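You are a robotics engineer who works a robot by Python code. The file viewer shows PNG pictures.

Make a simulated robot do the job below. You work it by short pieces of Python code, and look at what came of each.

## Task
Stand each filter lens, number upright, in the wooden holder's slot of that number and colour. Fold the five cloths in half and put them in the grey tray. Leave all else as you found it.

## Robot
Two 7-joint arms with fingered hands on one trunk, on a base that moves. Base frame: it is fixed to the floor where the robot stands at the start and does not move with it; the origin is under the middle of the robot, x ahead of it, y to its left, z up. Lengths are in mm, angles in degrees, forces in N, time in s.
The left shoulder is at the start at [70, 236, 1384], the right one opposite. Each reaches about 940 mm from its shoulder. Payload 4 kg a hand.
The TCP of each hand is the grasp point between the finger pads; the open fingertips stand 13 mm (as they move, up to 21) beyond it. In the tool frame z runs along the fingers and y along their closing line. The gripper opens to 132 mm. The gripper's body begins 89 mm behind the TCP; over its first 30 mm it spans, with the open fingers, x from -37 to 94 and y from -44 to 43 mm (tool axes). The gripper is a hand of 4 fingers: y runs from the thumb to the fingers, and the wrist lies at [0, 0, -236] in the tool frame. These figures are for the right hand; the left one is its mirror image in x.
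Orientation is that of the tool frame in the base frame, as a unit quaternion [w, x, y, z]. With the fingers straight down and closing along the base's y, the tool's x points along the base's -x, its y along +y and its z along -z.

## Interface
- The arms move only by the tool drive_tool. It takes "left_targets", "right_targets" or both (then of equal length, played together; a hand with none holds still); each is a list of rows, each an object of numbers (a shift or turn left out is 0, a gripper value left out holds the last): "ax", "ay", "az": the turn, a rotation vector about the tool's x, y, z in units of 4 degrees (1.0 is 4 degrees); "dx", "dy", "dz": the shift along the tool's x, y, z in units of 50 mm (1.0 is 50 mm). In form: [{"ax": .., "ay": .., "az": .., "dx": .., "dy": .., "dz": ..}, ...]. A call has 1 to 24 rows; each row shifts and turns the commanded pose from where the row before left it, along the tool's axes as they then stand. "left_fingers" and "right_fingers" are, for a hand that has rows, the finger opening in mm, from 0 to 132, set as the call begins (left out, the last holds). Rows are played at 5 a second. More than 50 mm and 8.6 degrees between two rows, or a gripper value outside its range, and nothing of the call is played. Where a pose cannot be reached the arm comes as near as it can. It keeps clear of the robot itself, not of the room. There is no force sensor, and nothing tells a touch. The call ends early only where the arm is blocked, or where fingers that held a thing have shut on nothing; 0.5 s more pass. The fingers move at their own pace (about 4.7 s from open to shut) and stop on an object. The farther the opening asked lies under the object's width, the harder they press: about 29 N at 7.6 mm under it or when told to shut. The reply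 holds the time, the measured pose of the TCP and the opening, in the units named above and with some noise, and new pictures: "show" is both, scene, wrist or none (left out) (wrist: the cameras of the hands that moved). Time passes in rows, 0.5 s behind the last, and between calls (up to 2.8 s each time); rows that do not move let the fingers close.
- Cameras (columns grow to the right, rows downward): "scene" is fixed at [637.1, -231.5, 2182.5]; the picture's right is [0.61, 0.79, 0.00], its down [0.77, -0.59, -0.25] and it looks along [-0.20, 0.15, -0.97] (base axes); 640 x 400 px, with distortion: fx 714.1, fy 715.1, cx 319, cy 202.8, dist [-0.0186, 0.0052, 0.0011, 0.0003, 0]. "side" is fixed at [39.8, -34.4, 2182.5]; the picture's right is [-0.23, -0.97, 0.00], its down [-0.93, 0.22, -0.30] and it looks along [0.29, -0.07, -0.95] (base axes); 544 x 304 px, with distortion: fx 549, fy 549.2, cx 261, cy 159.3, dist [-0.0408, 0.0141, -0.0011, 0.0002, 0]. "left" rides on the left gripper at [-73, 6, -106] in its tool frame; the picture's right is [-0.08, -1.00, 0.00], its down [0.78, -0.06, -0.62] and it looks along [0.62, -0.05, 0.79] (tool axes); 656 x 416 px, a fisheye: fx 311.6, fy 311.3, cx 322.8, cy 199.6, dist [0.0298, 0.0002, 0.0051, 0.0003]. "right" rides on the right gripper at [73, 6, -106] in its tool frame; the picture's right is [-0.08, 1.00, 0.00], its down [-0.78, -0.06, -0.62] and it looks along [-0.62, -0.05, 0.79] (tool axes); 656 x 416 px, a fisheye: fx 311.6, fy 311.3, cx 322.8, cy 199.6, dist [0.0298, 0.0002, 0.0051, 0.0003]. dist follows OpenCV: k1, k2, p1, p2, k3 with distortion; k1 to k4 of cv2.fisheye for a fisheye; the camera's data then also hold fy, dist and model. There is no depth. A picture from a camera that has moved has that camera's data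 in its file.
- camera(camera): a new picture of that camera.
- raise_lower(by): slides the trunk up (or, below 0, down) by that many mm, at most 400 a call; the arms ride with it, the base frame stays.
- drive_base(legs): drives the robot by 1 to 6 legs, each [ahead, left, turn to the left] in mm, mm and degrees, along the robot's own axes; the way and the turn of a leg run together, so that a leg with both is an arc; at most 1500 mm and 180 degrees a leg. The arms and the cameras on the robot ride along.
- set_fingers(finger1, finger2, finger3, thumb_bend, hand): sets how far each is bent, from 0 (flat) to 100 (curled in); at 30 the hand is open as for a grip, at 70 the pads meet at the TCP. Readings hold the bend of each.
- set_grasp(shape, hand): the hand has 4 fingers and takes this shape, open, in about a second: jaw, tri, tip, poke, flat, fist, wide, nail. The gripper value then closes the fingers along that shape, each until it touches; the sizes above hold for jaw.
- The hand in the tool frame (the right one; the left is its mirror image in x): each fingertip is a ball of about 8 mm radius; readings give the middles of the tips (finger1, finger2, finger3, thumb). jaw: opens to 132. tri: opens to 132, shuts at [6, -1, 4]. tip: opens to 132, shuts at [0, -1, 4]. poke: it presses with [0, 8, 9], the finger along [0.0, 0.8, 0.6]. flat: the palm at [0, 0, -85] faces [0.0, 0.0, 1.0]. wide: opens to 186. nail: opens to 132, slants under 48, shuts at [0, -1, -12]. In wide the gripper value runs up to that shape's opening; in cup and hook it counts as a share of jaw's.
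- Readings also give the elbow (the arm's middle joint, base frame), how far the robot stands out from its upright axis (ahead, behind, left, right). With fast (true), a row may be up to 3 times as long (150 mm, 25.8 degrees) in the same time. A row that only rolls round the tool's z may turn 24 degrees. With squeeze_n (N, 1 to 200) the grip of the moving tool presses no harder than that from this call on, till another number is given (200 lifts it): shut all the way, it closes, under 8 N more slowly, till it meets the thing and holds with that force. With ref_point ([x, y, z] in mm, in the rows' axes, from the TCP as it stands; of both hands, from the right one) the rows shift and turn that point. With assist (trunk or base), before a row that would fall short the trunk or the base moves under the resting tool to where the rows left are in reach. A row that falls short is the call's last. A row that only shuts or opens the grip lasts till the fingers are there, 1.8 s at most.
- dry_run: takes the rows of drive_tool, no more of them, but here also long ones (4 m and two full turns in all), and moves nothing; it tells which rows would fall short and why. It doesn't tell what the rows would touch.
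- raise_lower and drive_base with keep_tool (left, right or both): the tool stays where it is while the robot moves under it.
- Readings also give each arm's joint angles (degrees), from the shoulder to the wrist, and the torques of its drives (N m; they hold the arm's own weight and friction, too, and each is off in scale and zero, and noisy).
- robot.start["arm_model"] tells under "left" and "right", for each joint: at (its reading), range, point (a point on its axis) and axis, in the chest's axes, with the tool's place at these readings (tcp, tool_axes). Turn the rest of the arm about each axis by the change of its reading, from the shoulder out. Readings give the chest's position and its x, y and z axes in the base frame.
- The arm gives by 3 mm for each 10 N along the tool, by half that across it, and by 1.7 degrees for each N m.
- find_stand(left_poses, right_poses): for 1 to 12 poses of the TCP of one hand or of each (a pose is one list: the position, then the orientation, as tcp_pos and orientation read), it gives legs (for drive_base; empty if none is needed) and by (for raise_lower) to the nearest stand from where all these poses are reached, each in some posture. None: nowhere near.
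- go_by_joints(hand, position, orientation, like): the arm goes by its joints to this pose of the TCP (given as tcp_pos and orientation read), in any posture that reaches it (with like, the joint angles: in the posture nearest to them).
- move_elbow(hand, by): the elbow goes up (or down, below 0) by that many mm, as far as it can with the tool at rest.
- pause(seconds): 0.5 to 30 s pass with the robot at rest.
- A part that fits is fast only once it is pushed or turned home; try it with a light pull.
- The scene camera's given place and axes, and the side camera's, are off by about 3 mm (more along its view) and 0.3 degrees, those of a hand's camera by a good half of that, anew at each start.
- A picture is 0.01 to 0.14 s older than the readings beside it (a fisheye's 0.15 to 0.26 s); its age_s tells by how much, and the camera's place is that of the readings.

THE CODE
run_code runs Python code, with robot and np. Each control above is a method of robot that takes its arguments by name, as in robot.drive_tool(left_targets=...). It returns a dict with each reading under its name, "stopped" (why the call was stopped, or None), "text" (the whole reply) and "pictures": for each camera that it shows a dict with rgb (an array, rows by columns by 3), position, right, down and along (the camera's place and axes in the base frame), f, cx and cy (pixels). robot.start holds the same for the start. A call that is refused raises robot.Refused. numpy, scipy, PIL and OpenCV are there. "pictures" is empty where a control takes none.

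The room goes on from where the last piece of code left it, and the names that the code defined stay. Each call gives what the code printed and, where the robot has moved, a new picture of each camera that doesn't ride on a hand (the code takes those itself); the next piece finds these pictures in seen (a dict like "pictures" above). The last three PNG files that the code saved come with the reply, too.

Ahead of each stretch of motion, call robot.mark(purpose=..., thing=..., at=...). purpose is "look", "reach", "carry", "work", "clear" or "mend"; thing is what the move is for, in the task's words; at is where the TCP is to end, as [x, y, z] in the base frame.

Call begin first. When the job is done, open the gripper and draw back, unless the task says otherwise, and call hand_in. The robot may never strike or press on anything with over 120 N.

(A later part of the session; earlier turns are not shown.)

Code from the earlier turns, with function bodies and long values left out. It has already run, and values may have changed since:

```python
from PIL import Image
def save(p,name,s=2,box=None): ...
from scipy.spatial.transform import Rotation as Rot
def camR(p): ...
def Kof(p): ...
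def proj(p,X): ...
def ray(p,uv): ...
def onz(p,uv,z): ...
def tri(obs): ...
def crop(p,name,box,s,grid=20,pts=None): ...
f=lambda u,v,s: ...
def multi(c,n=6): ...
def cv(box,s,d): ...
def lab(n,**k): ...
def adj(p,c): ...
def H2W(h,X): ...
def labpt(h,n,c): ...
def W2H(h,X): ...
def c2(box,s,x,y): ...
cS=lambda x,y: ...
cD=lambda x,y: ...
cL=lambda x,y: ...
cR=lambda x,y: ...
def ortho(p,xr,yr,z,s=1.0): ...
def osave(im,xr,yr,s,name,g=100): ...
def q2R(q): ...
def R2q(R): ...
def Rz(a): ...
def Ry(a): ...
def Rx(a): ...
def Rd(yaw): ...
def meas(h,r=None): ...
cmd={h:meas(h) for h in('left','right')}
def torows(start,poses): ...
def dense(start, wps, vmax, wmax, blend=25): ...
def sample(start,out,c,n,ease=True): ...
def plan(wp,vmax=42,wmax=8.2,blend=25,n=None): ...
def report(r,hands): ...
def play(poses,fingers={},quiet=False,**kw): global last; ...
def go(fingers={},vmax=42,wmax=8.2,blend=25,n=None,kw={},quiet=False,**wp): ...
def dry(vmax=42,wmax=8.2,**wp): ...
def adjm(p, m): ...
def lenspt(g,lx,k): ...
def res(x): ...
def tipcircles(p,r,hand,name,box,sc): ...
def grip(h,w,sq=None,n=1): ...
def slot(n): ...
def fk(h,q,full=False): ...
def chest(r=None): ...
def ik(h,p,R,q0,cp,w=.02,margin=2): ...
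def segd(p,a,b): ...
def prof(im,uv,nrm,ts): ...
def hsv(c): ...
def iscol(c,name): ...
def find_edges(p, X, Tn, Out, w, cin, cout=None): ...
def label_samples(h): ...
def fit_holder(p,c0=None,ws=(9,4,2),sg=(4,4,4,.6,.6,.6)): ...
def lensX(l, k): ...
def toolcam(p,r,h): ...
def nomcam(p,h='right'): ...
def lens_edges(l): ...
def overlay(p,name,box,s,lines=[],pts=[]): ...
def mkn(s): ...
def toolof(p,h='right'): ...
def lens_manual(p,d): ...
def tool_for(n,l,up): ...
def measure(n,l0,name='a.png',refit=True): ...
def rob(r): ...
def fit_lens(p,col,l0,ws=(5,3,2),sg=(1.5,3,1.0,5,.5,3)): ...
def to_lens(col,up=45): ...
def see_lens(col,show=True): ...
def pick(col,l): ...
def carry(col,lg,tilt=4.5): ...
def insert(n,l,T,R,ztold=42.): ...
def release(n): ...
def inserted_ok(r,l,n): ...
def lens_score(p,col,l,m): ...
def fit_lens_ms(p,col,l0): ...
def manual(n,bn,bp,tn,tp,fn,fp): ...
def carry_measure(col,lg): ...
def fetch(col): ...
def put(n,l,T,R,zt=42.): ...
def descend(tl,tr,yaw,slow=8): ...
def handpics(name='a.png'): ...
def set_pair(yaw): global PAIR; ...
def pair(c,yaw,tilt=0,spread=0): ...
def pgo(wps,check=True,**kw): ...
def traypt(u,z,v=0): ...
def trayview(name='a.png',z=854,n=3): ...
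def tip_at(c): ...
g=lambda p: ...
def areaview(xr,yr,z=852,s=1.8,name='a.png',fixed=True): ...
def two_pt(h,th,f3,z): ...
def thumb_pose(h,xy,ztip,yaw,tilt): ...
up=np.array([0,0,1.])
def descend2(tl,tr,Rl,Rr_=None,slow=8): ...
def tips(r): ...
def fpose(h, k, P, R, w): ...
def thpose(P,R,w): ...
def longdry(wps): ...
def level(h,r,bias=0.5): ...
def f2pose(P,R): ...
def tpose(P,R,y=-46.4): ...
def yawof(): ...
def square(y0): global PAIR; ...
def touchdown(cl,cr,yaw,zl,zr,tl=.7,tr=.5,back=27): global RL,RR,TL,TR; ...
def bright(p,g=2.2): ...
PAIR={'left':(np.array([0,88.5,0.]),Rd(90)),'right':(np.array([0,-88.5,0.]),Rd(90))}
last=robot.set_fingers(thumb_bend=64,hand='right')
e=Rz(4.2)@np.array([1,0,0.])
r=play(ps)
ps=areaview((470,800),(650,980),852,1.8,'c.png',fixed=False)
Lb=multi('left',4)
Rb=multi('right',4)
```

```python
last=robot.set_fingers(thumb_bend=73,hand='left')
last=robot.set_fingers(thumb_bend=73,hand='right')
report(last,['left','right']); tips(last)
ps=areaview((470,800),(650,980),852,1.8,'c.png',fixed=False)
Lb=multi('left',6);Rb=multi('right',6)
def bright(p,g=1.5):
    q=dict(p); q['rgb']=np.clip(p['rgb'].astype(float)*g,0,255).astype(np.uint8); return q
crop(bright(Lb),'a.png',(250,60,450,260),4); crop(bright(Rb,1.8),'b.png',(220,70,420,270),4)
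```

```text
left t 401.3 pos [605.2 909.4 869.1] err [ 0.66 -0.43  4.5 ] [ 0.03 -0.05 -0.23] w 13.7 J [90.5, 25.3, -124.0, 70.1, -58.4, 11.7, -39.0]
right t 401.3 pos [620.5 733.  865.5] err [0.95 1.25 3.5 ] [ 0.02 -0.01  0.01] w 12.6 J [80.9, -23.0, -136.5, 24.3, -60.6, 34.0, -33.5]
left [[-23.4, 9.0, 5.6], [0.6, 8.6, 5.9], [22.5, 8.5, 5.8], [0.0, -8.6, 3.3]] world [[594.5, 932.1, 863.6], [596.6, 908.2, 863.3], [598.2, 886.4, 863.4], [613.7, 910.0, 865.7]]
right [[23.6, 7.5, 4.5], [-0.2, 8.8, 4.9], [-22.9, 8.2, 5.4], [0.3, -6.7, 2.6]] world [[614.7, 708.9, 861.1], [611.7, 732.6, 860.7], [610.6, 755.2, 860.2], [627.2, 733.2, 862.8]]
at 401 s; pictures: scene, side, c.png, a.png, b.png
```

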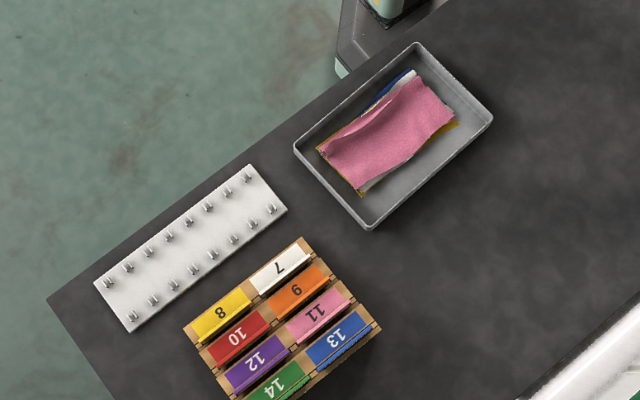

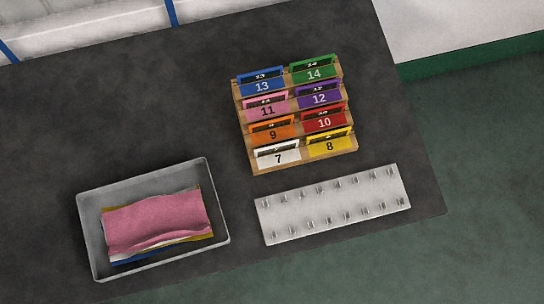

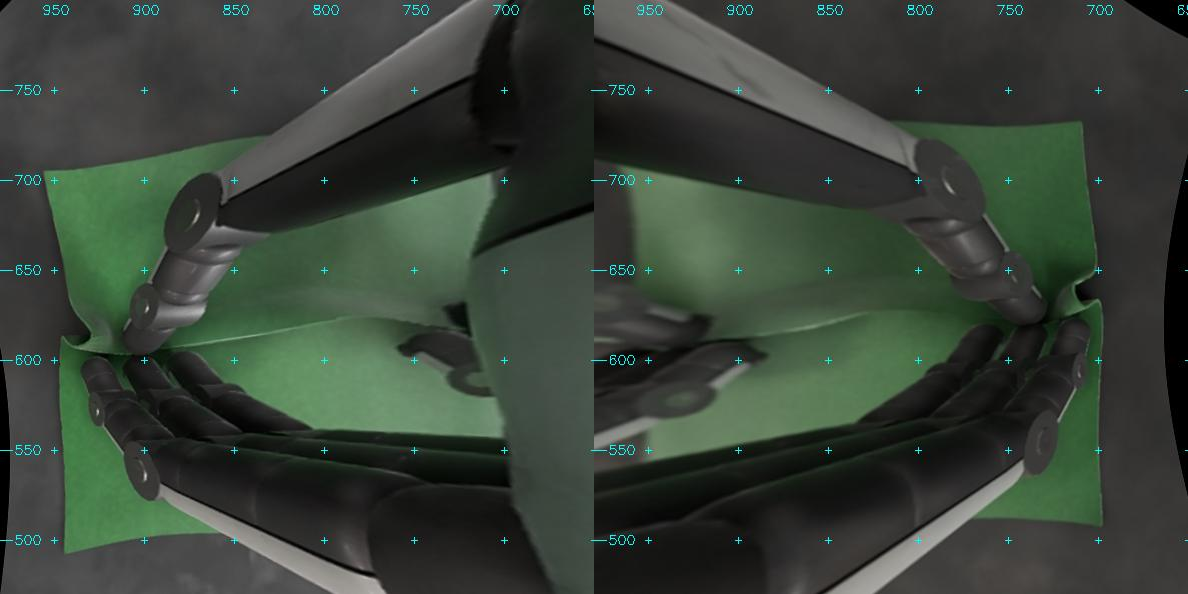

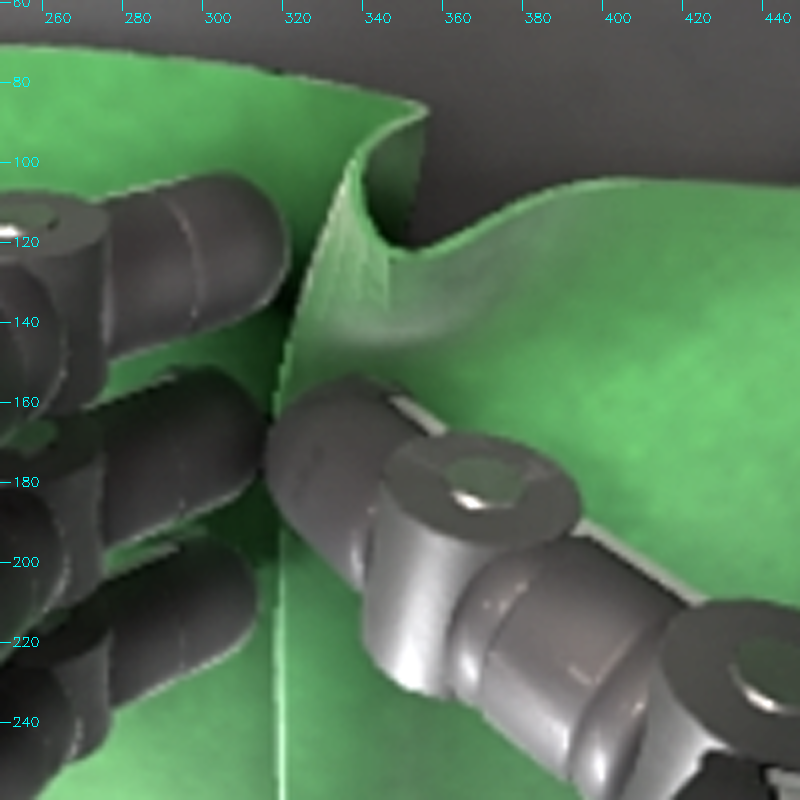

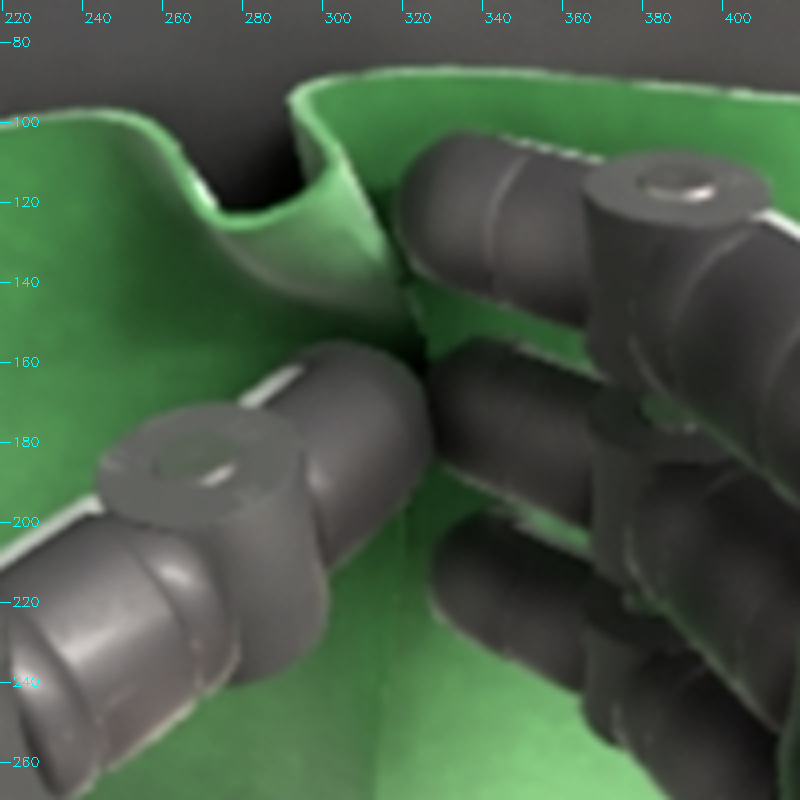

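```python
y0=yawof(); c=set_pair(y0); print(y0,c)
robot.mark(purpose='carry',thing='green cloth',at=list(np.round(c+[0,0,22])))
r=pgo([pair(c+[-3,0,22],y0,0,0)],vmax=12); tips(r)
ps=areaview((470,800),(650,980),852,1.8,'c.png',fixed=False)
Lb=multi('left',6);Rb=multi('right',6)
crop(bright(Lb),'a.png',(250,60,450,260),4); crop(bright(Rb,1.8),'b.png',(220,70,420,270),4)
```

```text
4.815801493942712 [612.04 820.79 863.3 ]
left t 403.1 pos [601.5 909.4 886.7] err [-0.04 -0.43  0.1 ] [ 0.02  0.11 -0.23] w 12.2 J [92.7, 27.0, -123.2, 73.7, -60.0, 11.2, -38.1]
right t 403.1 pos [616.7 731.2 884.2] err [ 0.15 -0.55  0.2 ] [0.1  0.07 0.1 ] w 12.2 J [84.9, -18.4, -127.6, 33.6, -64.0, 26.4, -33.7]
left [[-23.0, 9.1, 4.7], [0.6, 8.6, 5.9], [22.5, 8.5, 5.8], [0.7, -6.3, 1.8]] world [[590.8, 931.7, 882.1], [592.9, 908.2, 880.9], [594.5, 886.4, 881.0], [607.8, 909.1, 884.8]]
right [[23.6, 7.5, 4.5], [0.5, 8.3, 5.2], [-22.9, 8.2, 5.4], [0.3, -6.6, 1.9]] world [[610.9, 707.1, 879.7], [608.4, 730.1, 879.1], [606.8, 753.4, 878.9], [623.3, 731.4, 882.2]]
at 403 s; pictures: scene, side, c.png, a.png, b.png
```

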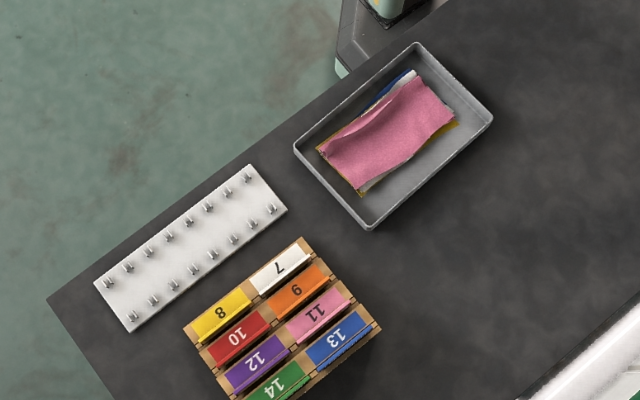

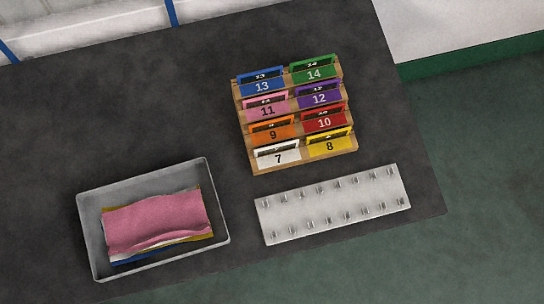

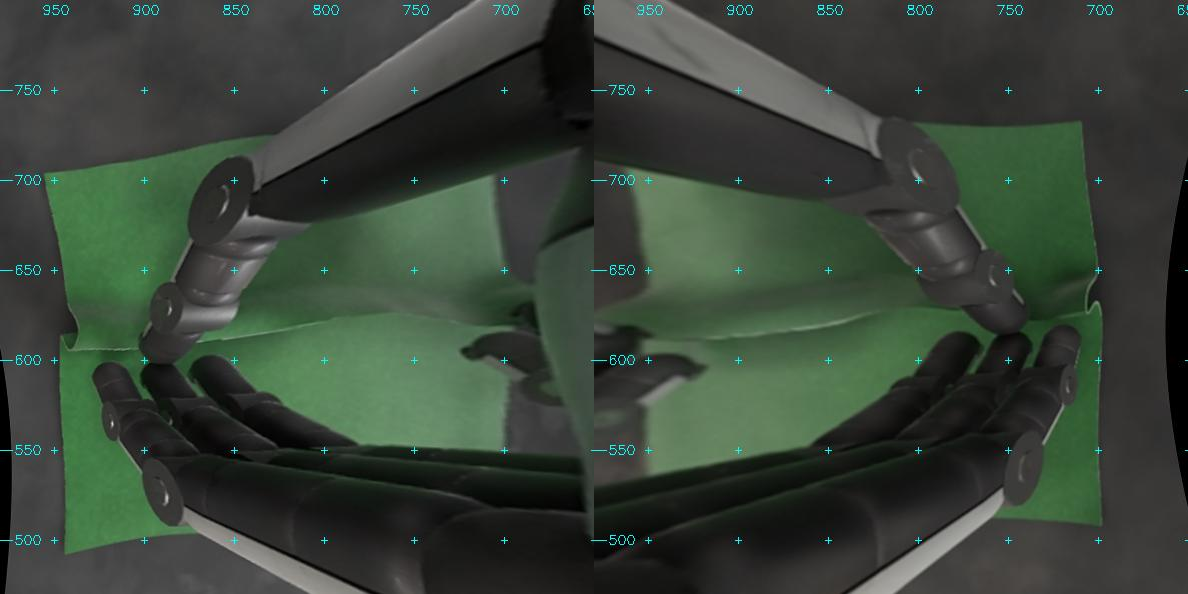

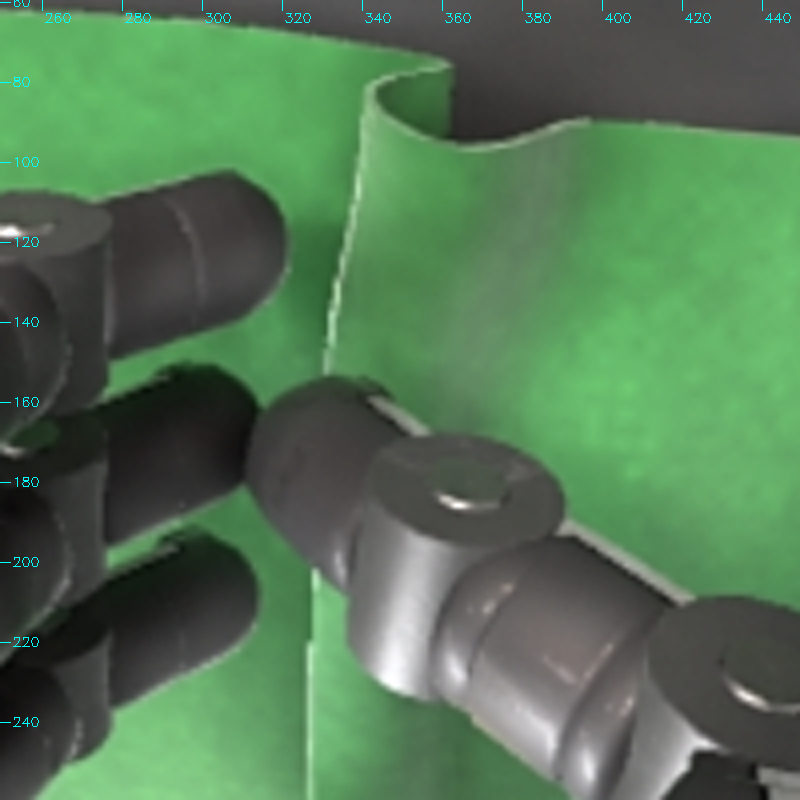

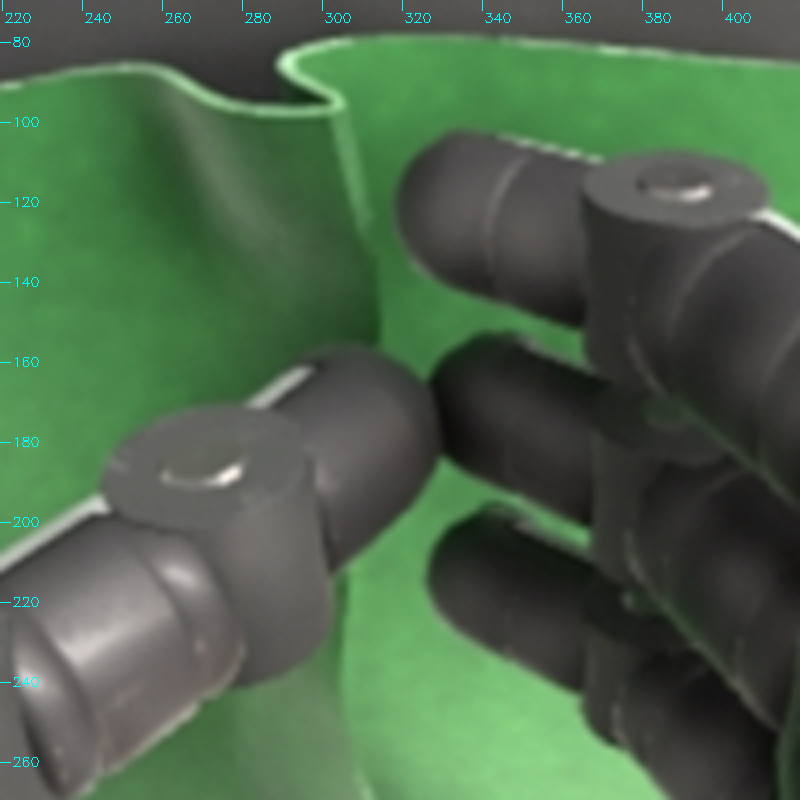

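```python
robot.mark(purpose='mend',thing='green cloth',at=[620,821,866])
last=robot.set_fingers(thumb_bend=52,hand='left')
last=robot.set_fingers(thumb_bend=52,hand='right')
Rt=Rz(4.2)@Ry(-3.5)@Rd(90)
ps={}
for h,p in(('left',np.array([598.,909.2,867.0])),('right',np.array([612.,731.2,864.0]))):
    R0=cmd[h][1]; Rm=Rot.from_matrix(R0)*Rot.from_rotvec(0.6*(Rot.from_matrix(R0).inv()*Rot.from_matrix(Rt)).as_rotvec())
    ps[h]=[(p+up*13-e*1,Rm.as_matrix()),(p+up*6-e*1,Rt),(p+up*2,Rt),(p,Rt)]+[(p+e*d,Rt) for d in(2,6,10,14,16)]
d=robot.dry_run(**{h+'_targets':torows(cmd[h],p) for h,p in ps.items()}); print(d['text'][:200])
if 'every row is in reach' in d['text']:
    r=play(ps); tips(r)
ps=areaview((470,800),(650,980),852,1.8,'c.png',fixed=False)
Lb=multi('left',6);Rb=multi('right',6)
crop(bright(Lb),'a.png',(250,60,450,260),4); crop(bright(Rb,1.8),'b.png',(200,70,400,270),4)
```

```text
every row is in reach
left fingertips at the last pose, as now bent (base frame): [[605.0, 932.0, 862.0], [607.0, 909.0, 861.0], [608.0, 886.0, 862.0], [653.0, 913.0, 866.0]]
right fingertips at the l
left t 407.3 pos [612.2 909.7 869.8] err [-1.76 -0.67  2.8 ] [0.01 0.42 0.26] w 37.8 J [90.5, 27.1, -123.0, 72.9, -56.5, 7.0, -37.7]
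right t 407.3 pos [623.8 731.3 867.6] err [-4.16 -1.07  3.6 ] [0.19 0.26 0.02] w 37.8 J [83.0, -17.2, -126.1, 34.8, -61.2, 20.2, -32.9]
left [[-23.0, 9.1, 4.7], [0.4, 11.6, 6.0], [22.5, 8.5, 5.8], [0.1, -39.0, 3.6]] world [[601.6, 931.9, 864.6], [601.0, 908.4, 863.2], [605.8, 886.6, 863.5], [651.2, 912.6, 868.3]]
right [[23.6, 7.5, 4.5], [-0.2, 13.3, 5.6], [-22.9, 8.2, 5.4], [0.0, -38.5, 3.1]] world [[618.3, 707.2, 862.6], [610.9, 730.6, 861.3], [614.3, 753.6, 861.8], [662.3, 734.1, 866.7]]
at 407 s; pictures: scene, side, c.png, a.png, b.png
```

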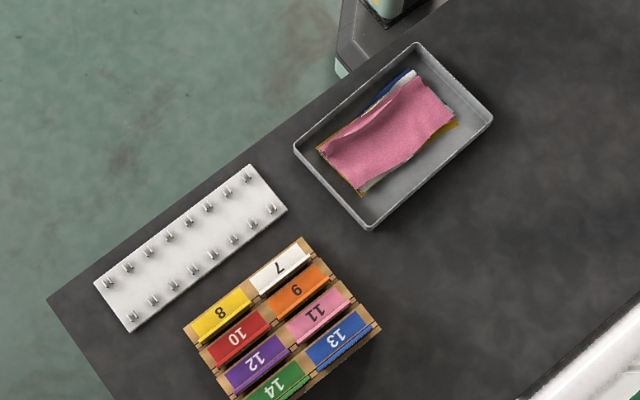

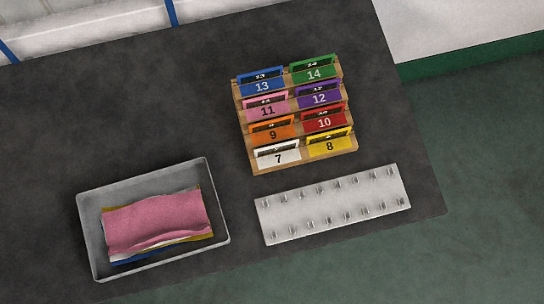

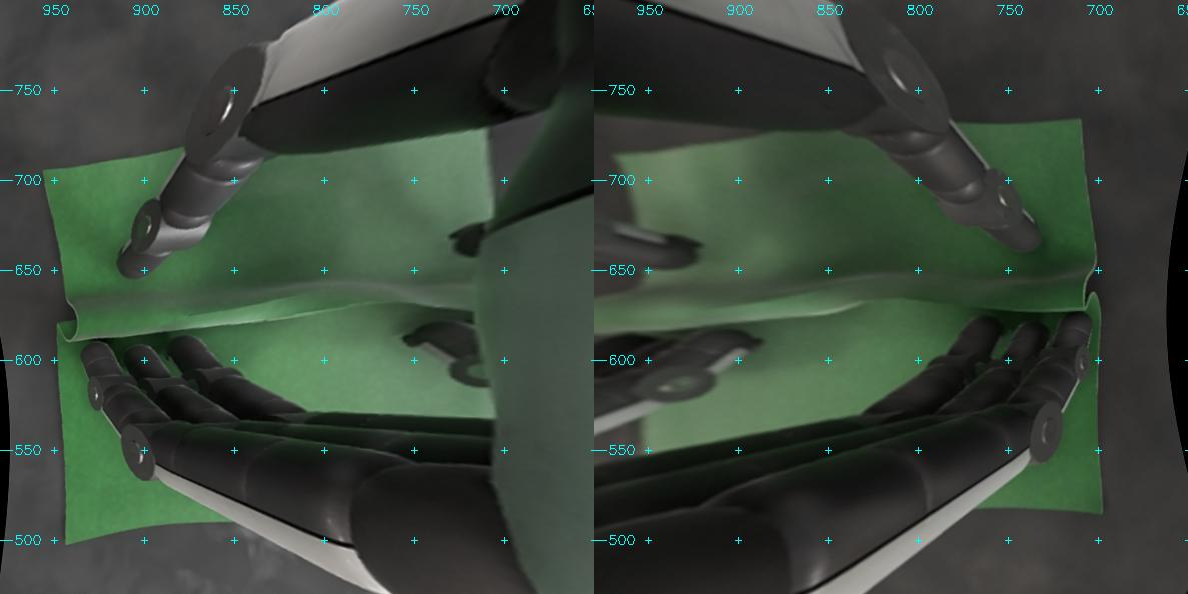

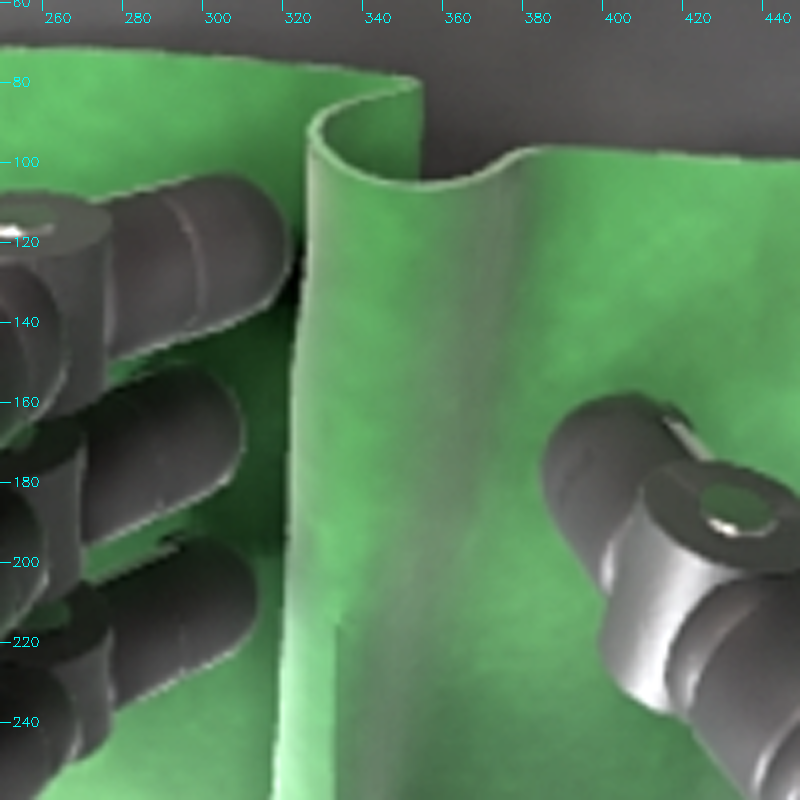

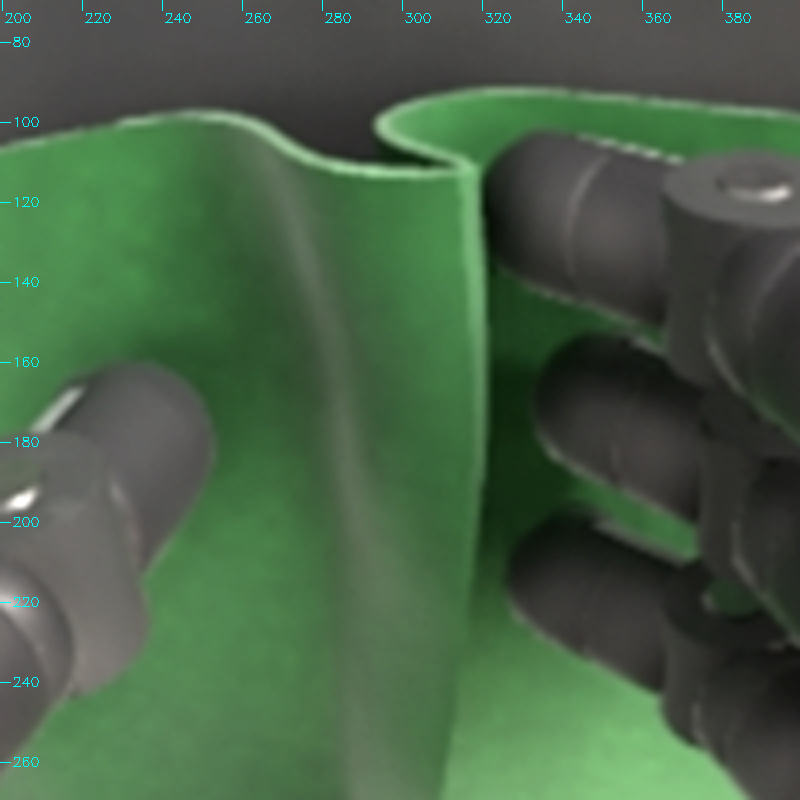

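```python
ps={}
for h,dz,D in(('left',0.2,10),('right',0.8,11)):
    p,R=cmd[h]; ps[h]=[(p+e*D*a+up*dz,R) for a in(.25,.6,.9,1)]
d=robot.dry_run(**{h+'_targets':torows(cmd[h],p) for h,p in ps.items()}); print(d['text'][:30])
if 'every row is in reach' in d['text']:
    r=play(ps); tips(r)
ps=areaview((470,800),(650,980),852,1.8,'c.png',fixed=False)
Lb=multi('left',6);Rb=multi('right',6)
crop(bright(Lb),'a.png',(250,60,450,260),4); crop(bright(Rb,1.8),'b.png',(200,70,400,270),4)
```

```text
every row is in reach
left fin
left t 408.3 pos [622.6 910.6 869.8] err [-1.33 -0.5   2.6 ] [0.01 0.42 0.26] w 37.8 J [90.2, 25.8, -123.2, 69.9, -56.5, 8.4, -38.9]
right t 408.3 pos [636.9 732.3 867. ] err [-2.03 -0.88  2.2 ] [0.11 0.02 0.02] w 37.8 J [81.0, -21.5, -132.1, 25.3, -60.2, 26.9, -34.8]
left [[-23.0, 9.1, 4.7], [0.4, 11.6, 6.0], [22.5, 8.5, 5.8], [0.1, -39.0, 3.6]] world [[612.0, 932.8, 864.6], [611.4, 909.3, 863.2], [616.2, 887.5, 863.5], [661.6, 913.5, 868.3]]
right [[23.6, 7.5, 4.5], [0.0, 10.8, 6.6], [-22.9, 8.2, 5.4], [0.0, -38.5, 3.1]] world [[631.4, 708.2, 862.0], [626.5, 731.6, 859.8], [627.4, 754.6, 861.2], [675.4, 735.1, 866.3]]
at 408 s; pictures: scene, side, c.png, a.png, b.png
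```

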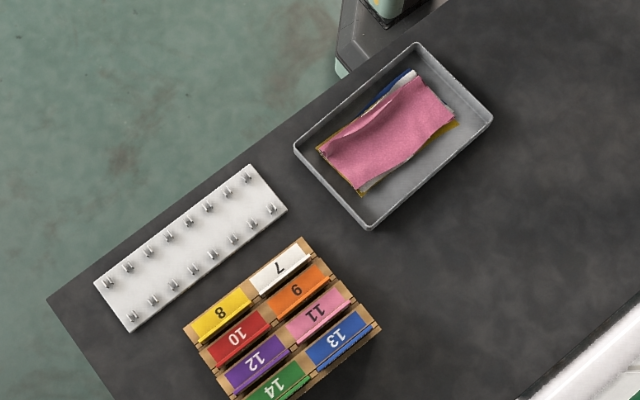

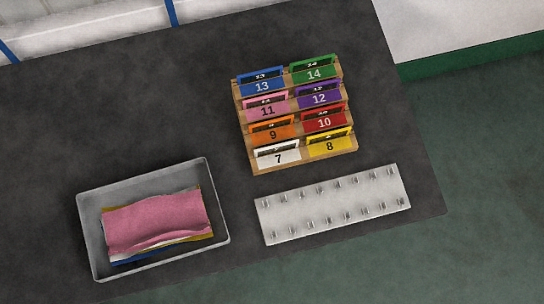

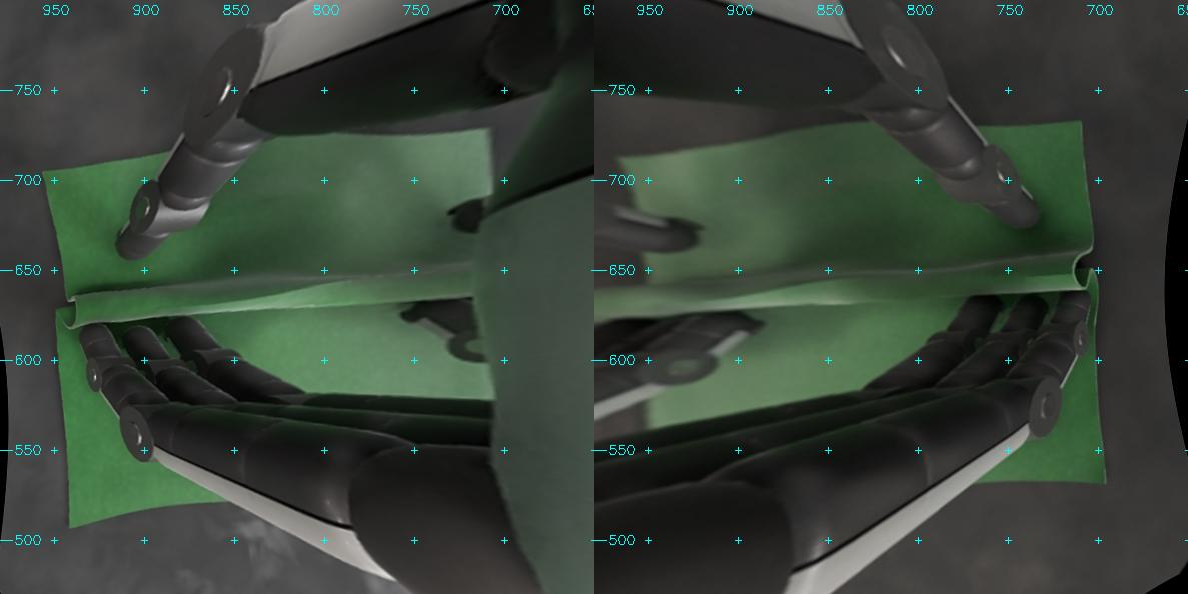

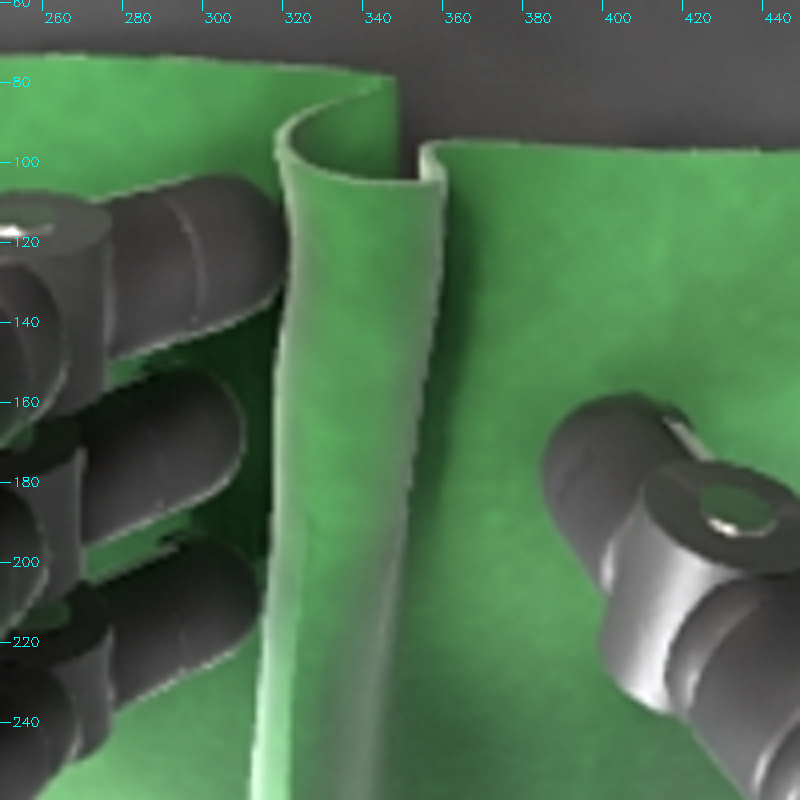

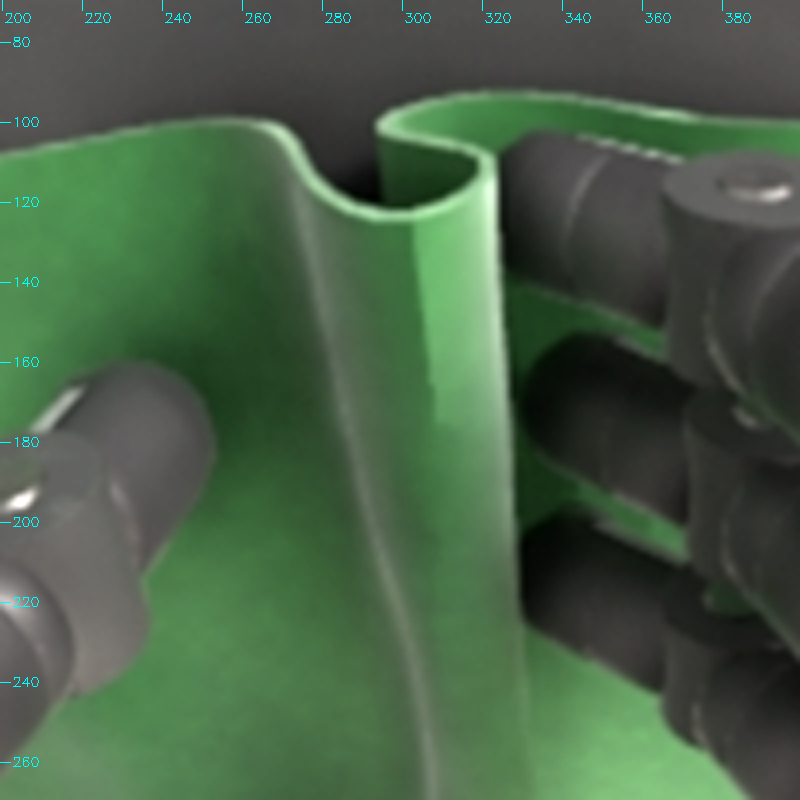

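```python
ps={}
for h,dt in(('left',3.3),('right',1.8)):
    p,R=cmd[h]; piv=p+R@np.array([0,9,5.5]); ps[h]=[]
    for a in(.6,1):
        Q=Rz(4.2)@Ry(dt*a)@Rz(-4.2); ps[h].append((piv+Q@(p-piv),Q@R))
d=robot.dry_run(**{h+'_targets':torows(cmd[h],p) for h,p in ps.items()}); print(d['text'][:30])
if 'every row is in reach' in d['text']:
    r=play(ps); tips(r)
    last=robot.set_fingers(thumb_bend=73,hand='left')
    last=robot.set_fingers(thumb_bend=73,hand='right')
    report(last,['left','right']); tips(last)
ps=areaview((470,800),(650,980),852,1.8,'c.png',fixed=False)
Lb=multi('left',6);Rb=multi('right',6)
crop(bright(Lb),'a.png',(250,60,450,260),4); crop(bright(Rb,1.8),'b.png',(200,70,400,270),4)
```

```text
every row is in reach
left fin
left t 409.1 pos [623.1 910.3 869.2] err [-1.16 -0.83  2.51] [-0.34  0.19 -0.31] w 37.8 J [89.6, 23.5, -123.8, 65.0, -58.2, 13.2, -41.4]
right t 409.1 pos [637.1 732.8 866.6] err [-2.01 -0.39  2.07] [ 0.02 -0.16  0.1 ] w 37.4 J [82.8, -23.0, -144.1, 27.6, -52.3, 37.4, -25.3]
left [[-23.0, 9.1, 4.7], [0.3, 11.2, 6.3], [22.5, 8.5, 5.8], [0.1, -39.0, 3.6]] world [[612.5, 932.6, 864.4], [611.9, 909.2, 862.9], [616.1, 887.2, 863.5], [662.0, 912.8, 865.6]]
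right [[23.6, 7.5, 4.5], [-0.4, 10.0, 6.6], [-22.9, 8.2, 5.4], [0.0, -38.5, 3.1]] world [[631.5, 708.7, 861.9], [627.3, 732.5, 859.7], [627.4, 755.0, 860.9], [675.6, 735.7, 864.8]]
left t 411.3 pos [625.3 910.6 868.7] err [ 1.04 -0.53  2.01] [ 0.08 -0.04 -0.23] w 13.3 J [89.6, 23.2, -123.8, 64.9, -58.2, 12.9, -41.2]
right t 411.3 pos [638.3 733.  866.7] err [-0.81 -0.19  2.17] [ 0.02 -0.16  0.1 ] w 13.0 J [82.9, -22.9, -143.7, 27.9, -52.4, 37.1, -25.4]
left [[-23.0, 9.1, 4.7], [-0.1, 8.3, 5.2], [22.5, 8.5, 5.8], [0.5, -8.2, 2.3]] world [[614.6, 932.9, 864.0], [617.0, 910.1, 863.5], [618.4, 887.6, 862.8], [633.5, 910.7, 866.4]]
right [[23.6, 7.5, 4.5], [0.1, 10.9, 6.3], [-22.9, 8.2, 5.4], [0.5, -7.0, 1.5]] world [[632.7, 708.9, 862.0], [627.6, 732.1, 860.0], [628.6, 755.2, 861.0], [645.4, 733.0, 865.4]]
at 411 s; pictures: scene, side, c.png, a.png, b.png
```

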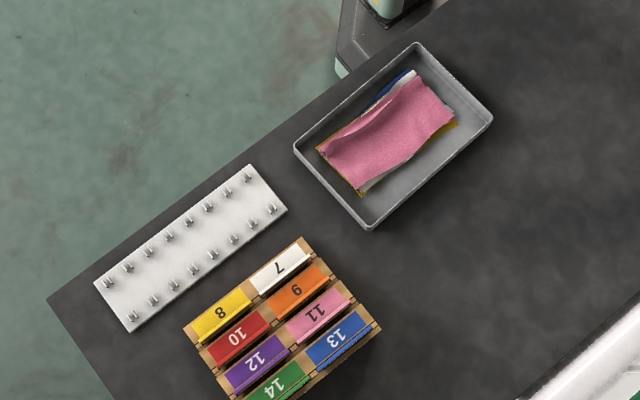

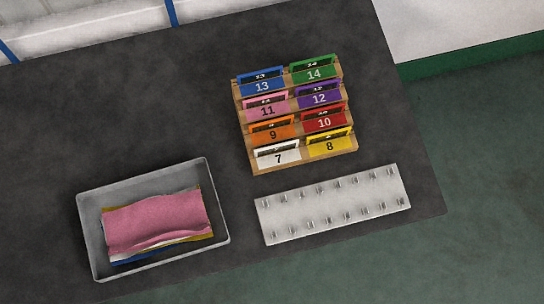

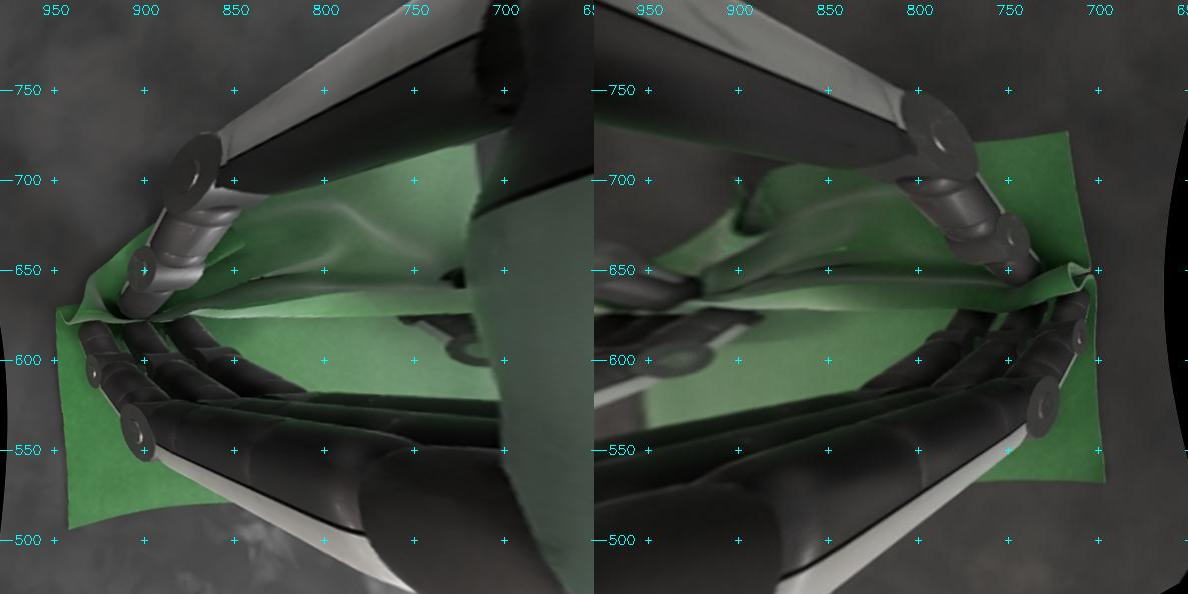

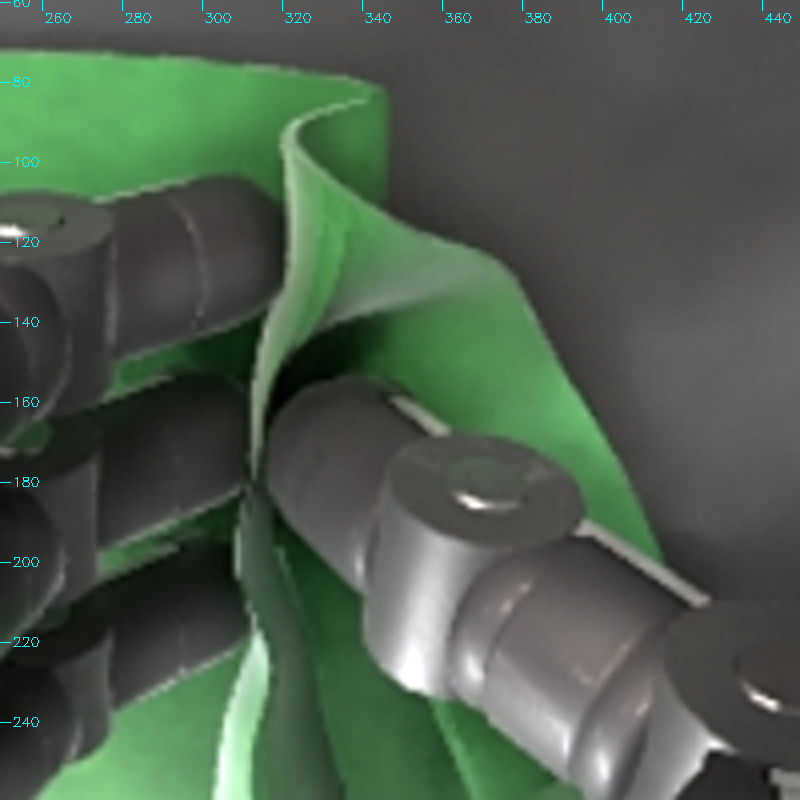

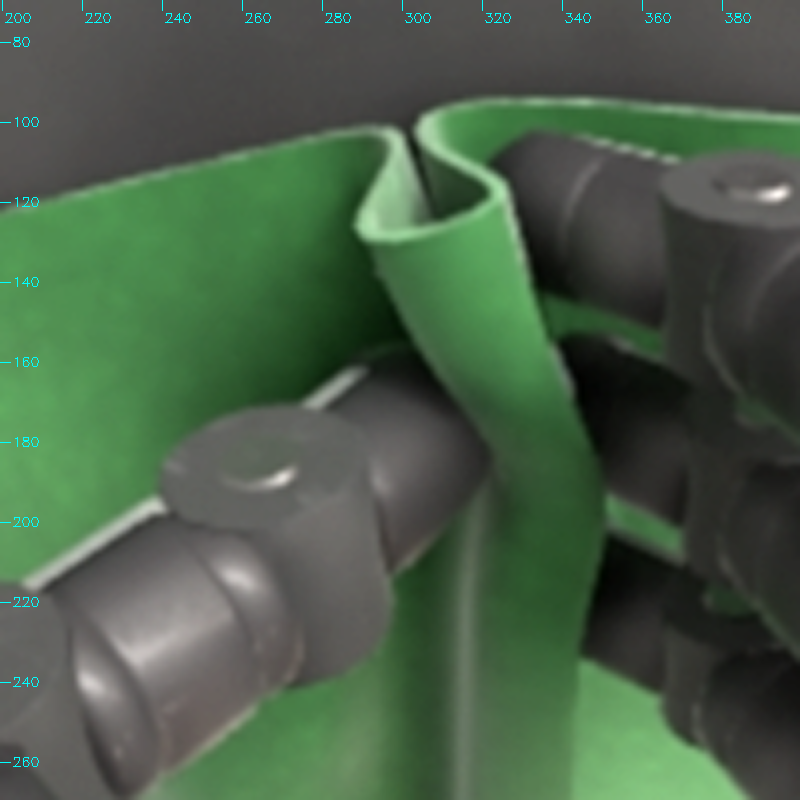

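```python
Lb=multi('left',6);Rb=multi('right',6)
Image.fromarray(np.vstack([bright(Lb,1.4)['rgb'],bright(Rb,1.7)['rgb']])).resize((984,1248),Image.BICUBIC).save('a.png')
crop(bright(Rb,1.8),'b.png',(170,260,400,390),6)
crop(bright(Lb,1.6),'c.png',(290,180,520,370),5)
```

```text
at 411 s; pictures: a.png, b.png, c.png
```

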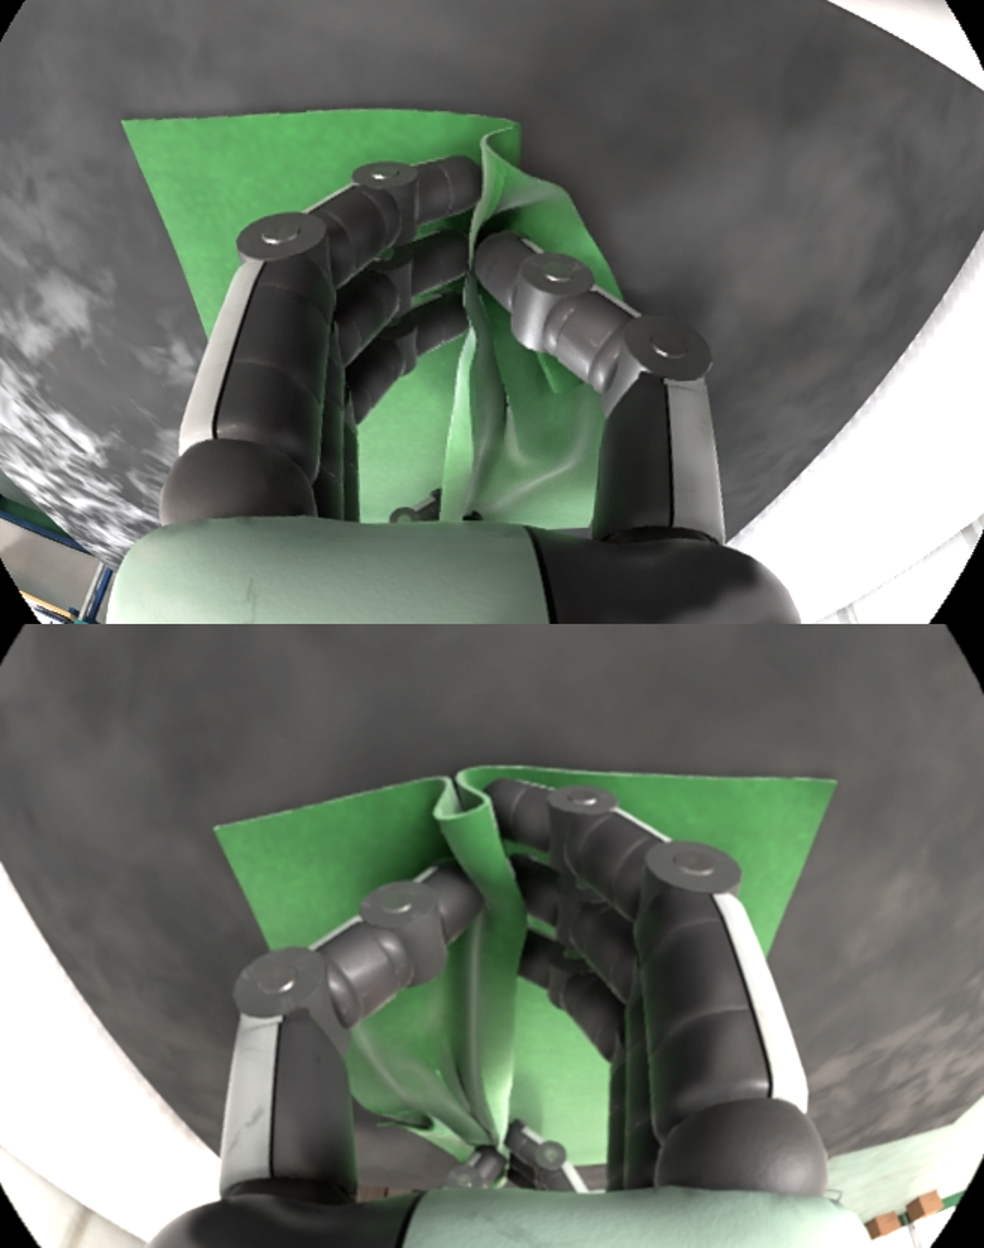

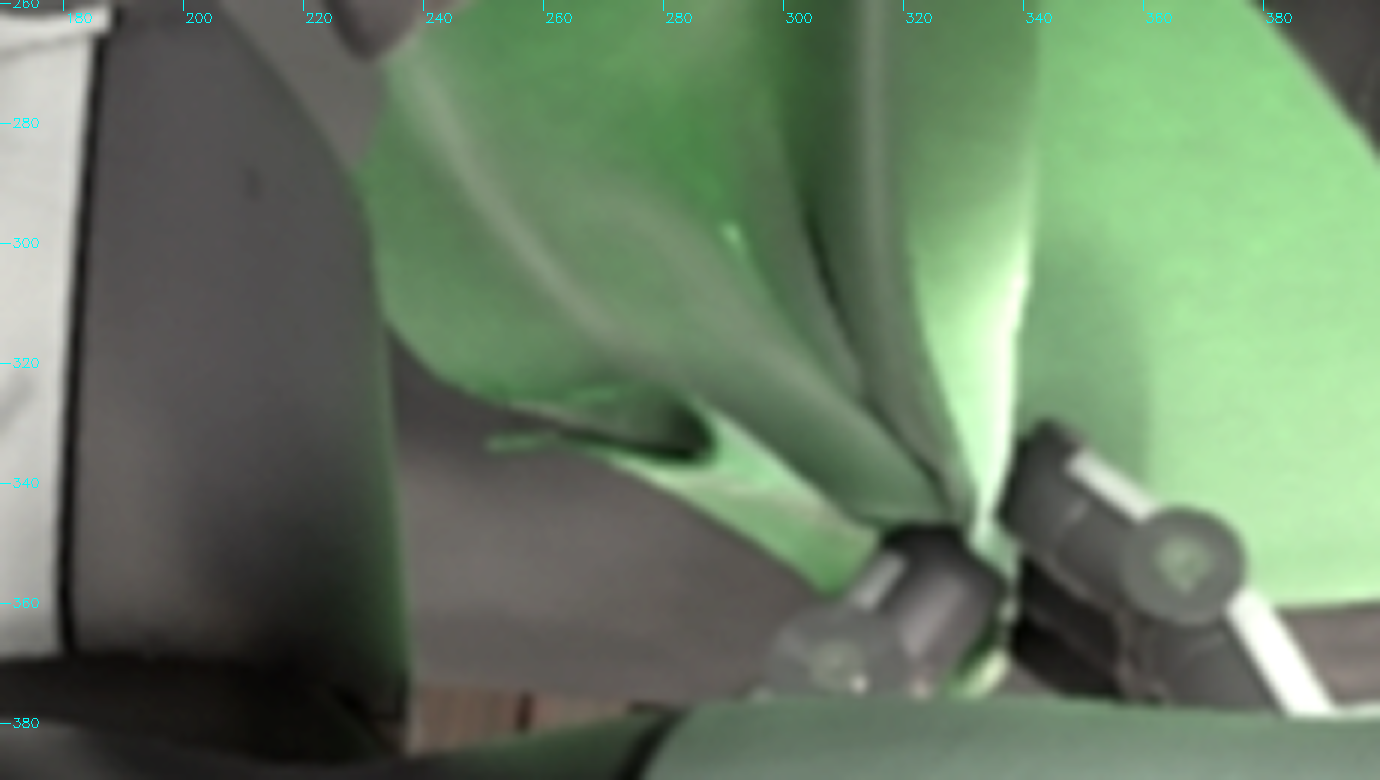

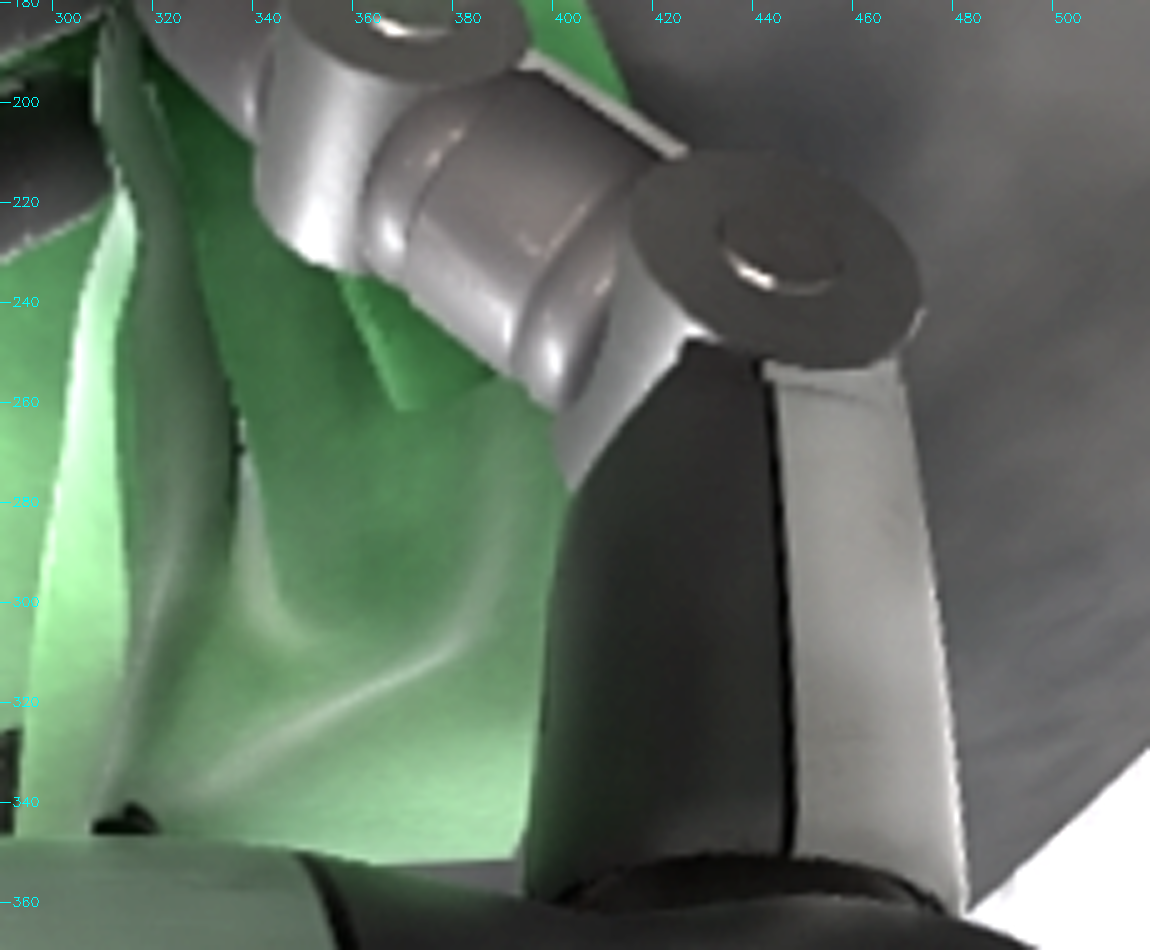

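```python
y0=yawof(); c=set_pair(y0); square(y0); print(y0,c,PAIR['left'][0])
robot.mark(purpose='carry',thing='green cloth',at=list(np.round(c+[-15,0,60])))
r=pgo([pair(c+[-12,0,55],y0,0,1)],vmax=18); tips(r)
Lb=multi('left',4);Rb=multi('right',4)
Image.fromarray(np.vstack([bright(Lb,1.4)['rgb'],bright(Rb,1.7)['rgb']])).resize((984,1248),Image.BICUBIC).save('a.png')
```

```text
4.770582979026398 [631.69 822.16 865.61] [ 0.   89.28  1.  ]
left t 412.8 pos [612.4 911.7 922. ] err [0.18 0.07 0.39] [ 0.01 -0.16 -0.31] w 12.6 J [95.6, 27.9, -121.3, 74.5, -63.2, 11.8, -38.2]
right t 412.8 pos [626.5 732.5 920.6] err [-0.65 -0.19  0.99] [ 0.1  -0.4   0.01] w 12.2 J [92.3, -17.5, -133.4, 41.8, -58.4, 32.4, -26.0]
left [[-23.0, 9.1, 4.7], [0.0, 10.6, 5.9], [22.5, 8.5, 5.8], [-0.2, -7.5, 2.4]] world [[601.6, 933.9, 917.3], [601.8, 910.9, 916.1], [605.7, 888.6, 916.2], [619.9, 912.5, 919.6]]
right [[23.6, 7.5, 4.5], [0.1, 10.9, 6.3], [-22.9, 8.2, 5.4], [0.5, -7.0, 1.5]] world [[621.0, 708.4, 916.0], [615.7, 731.5, 914.2], [616.5, 754.6, 915.2], [633.5, 732.6, 919.1]]
at 413 s; pictures: scene, side, a.png
```

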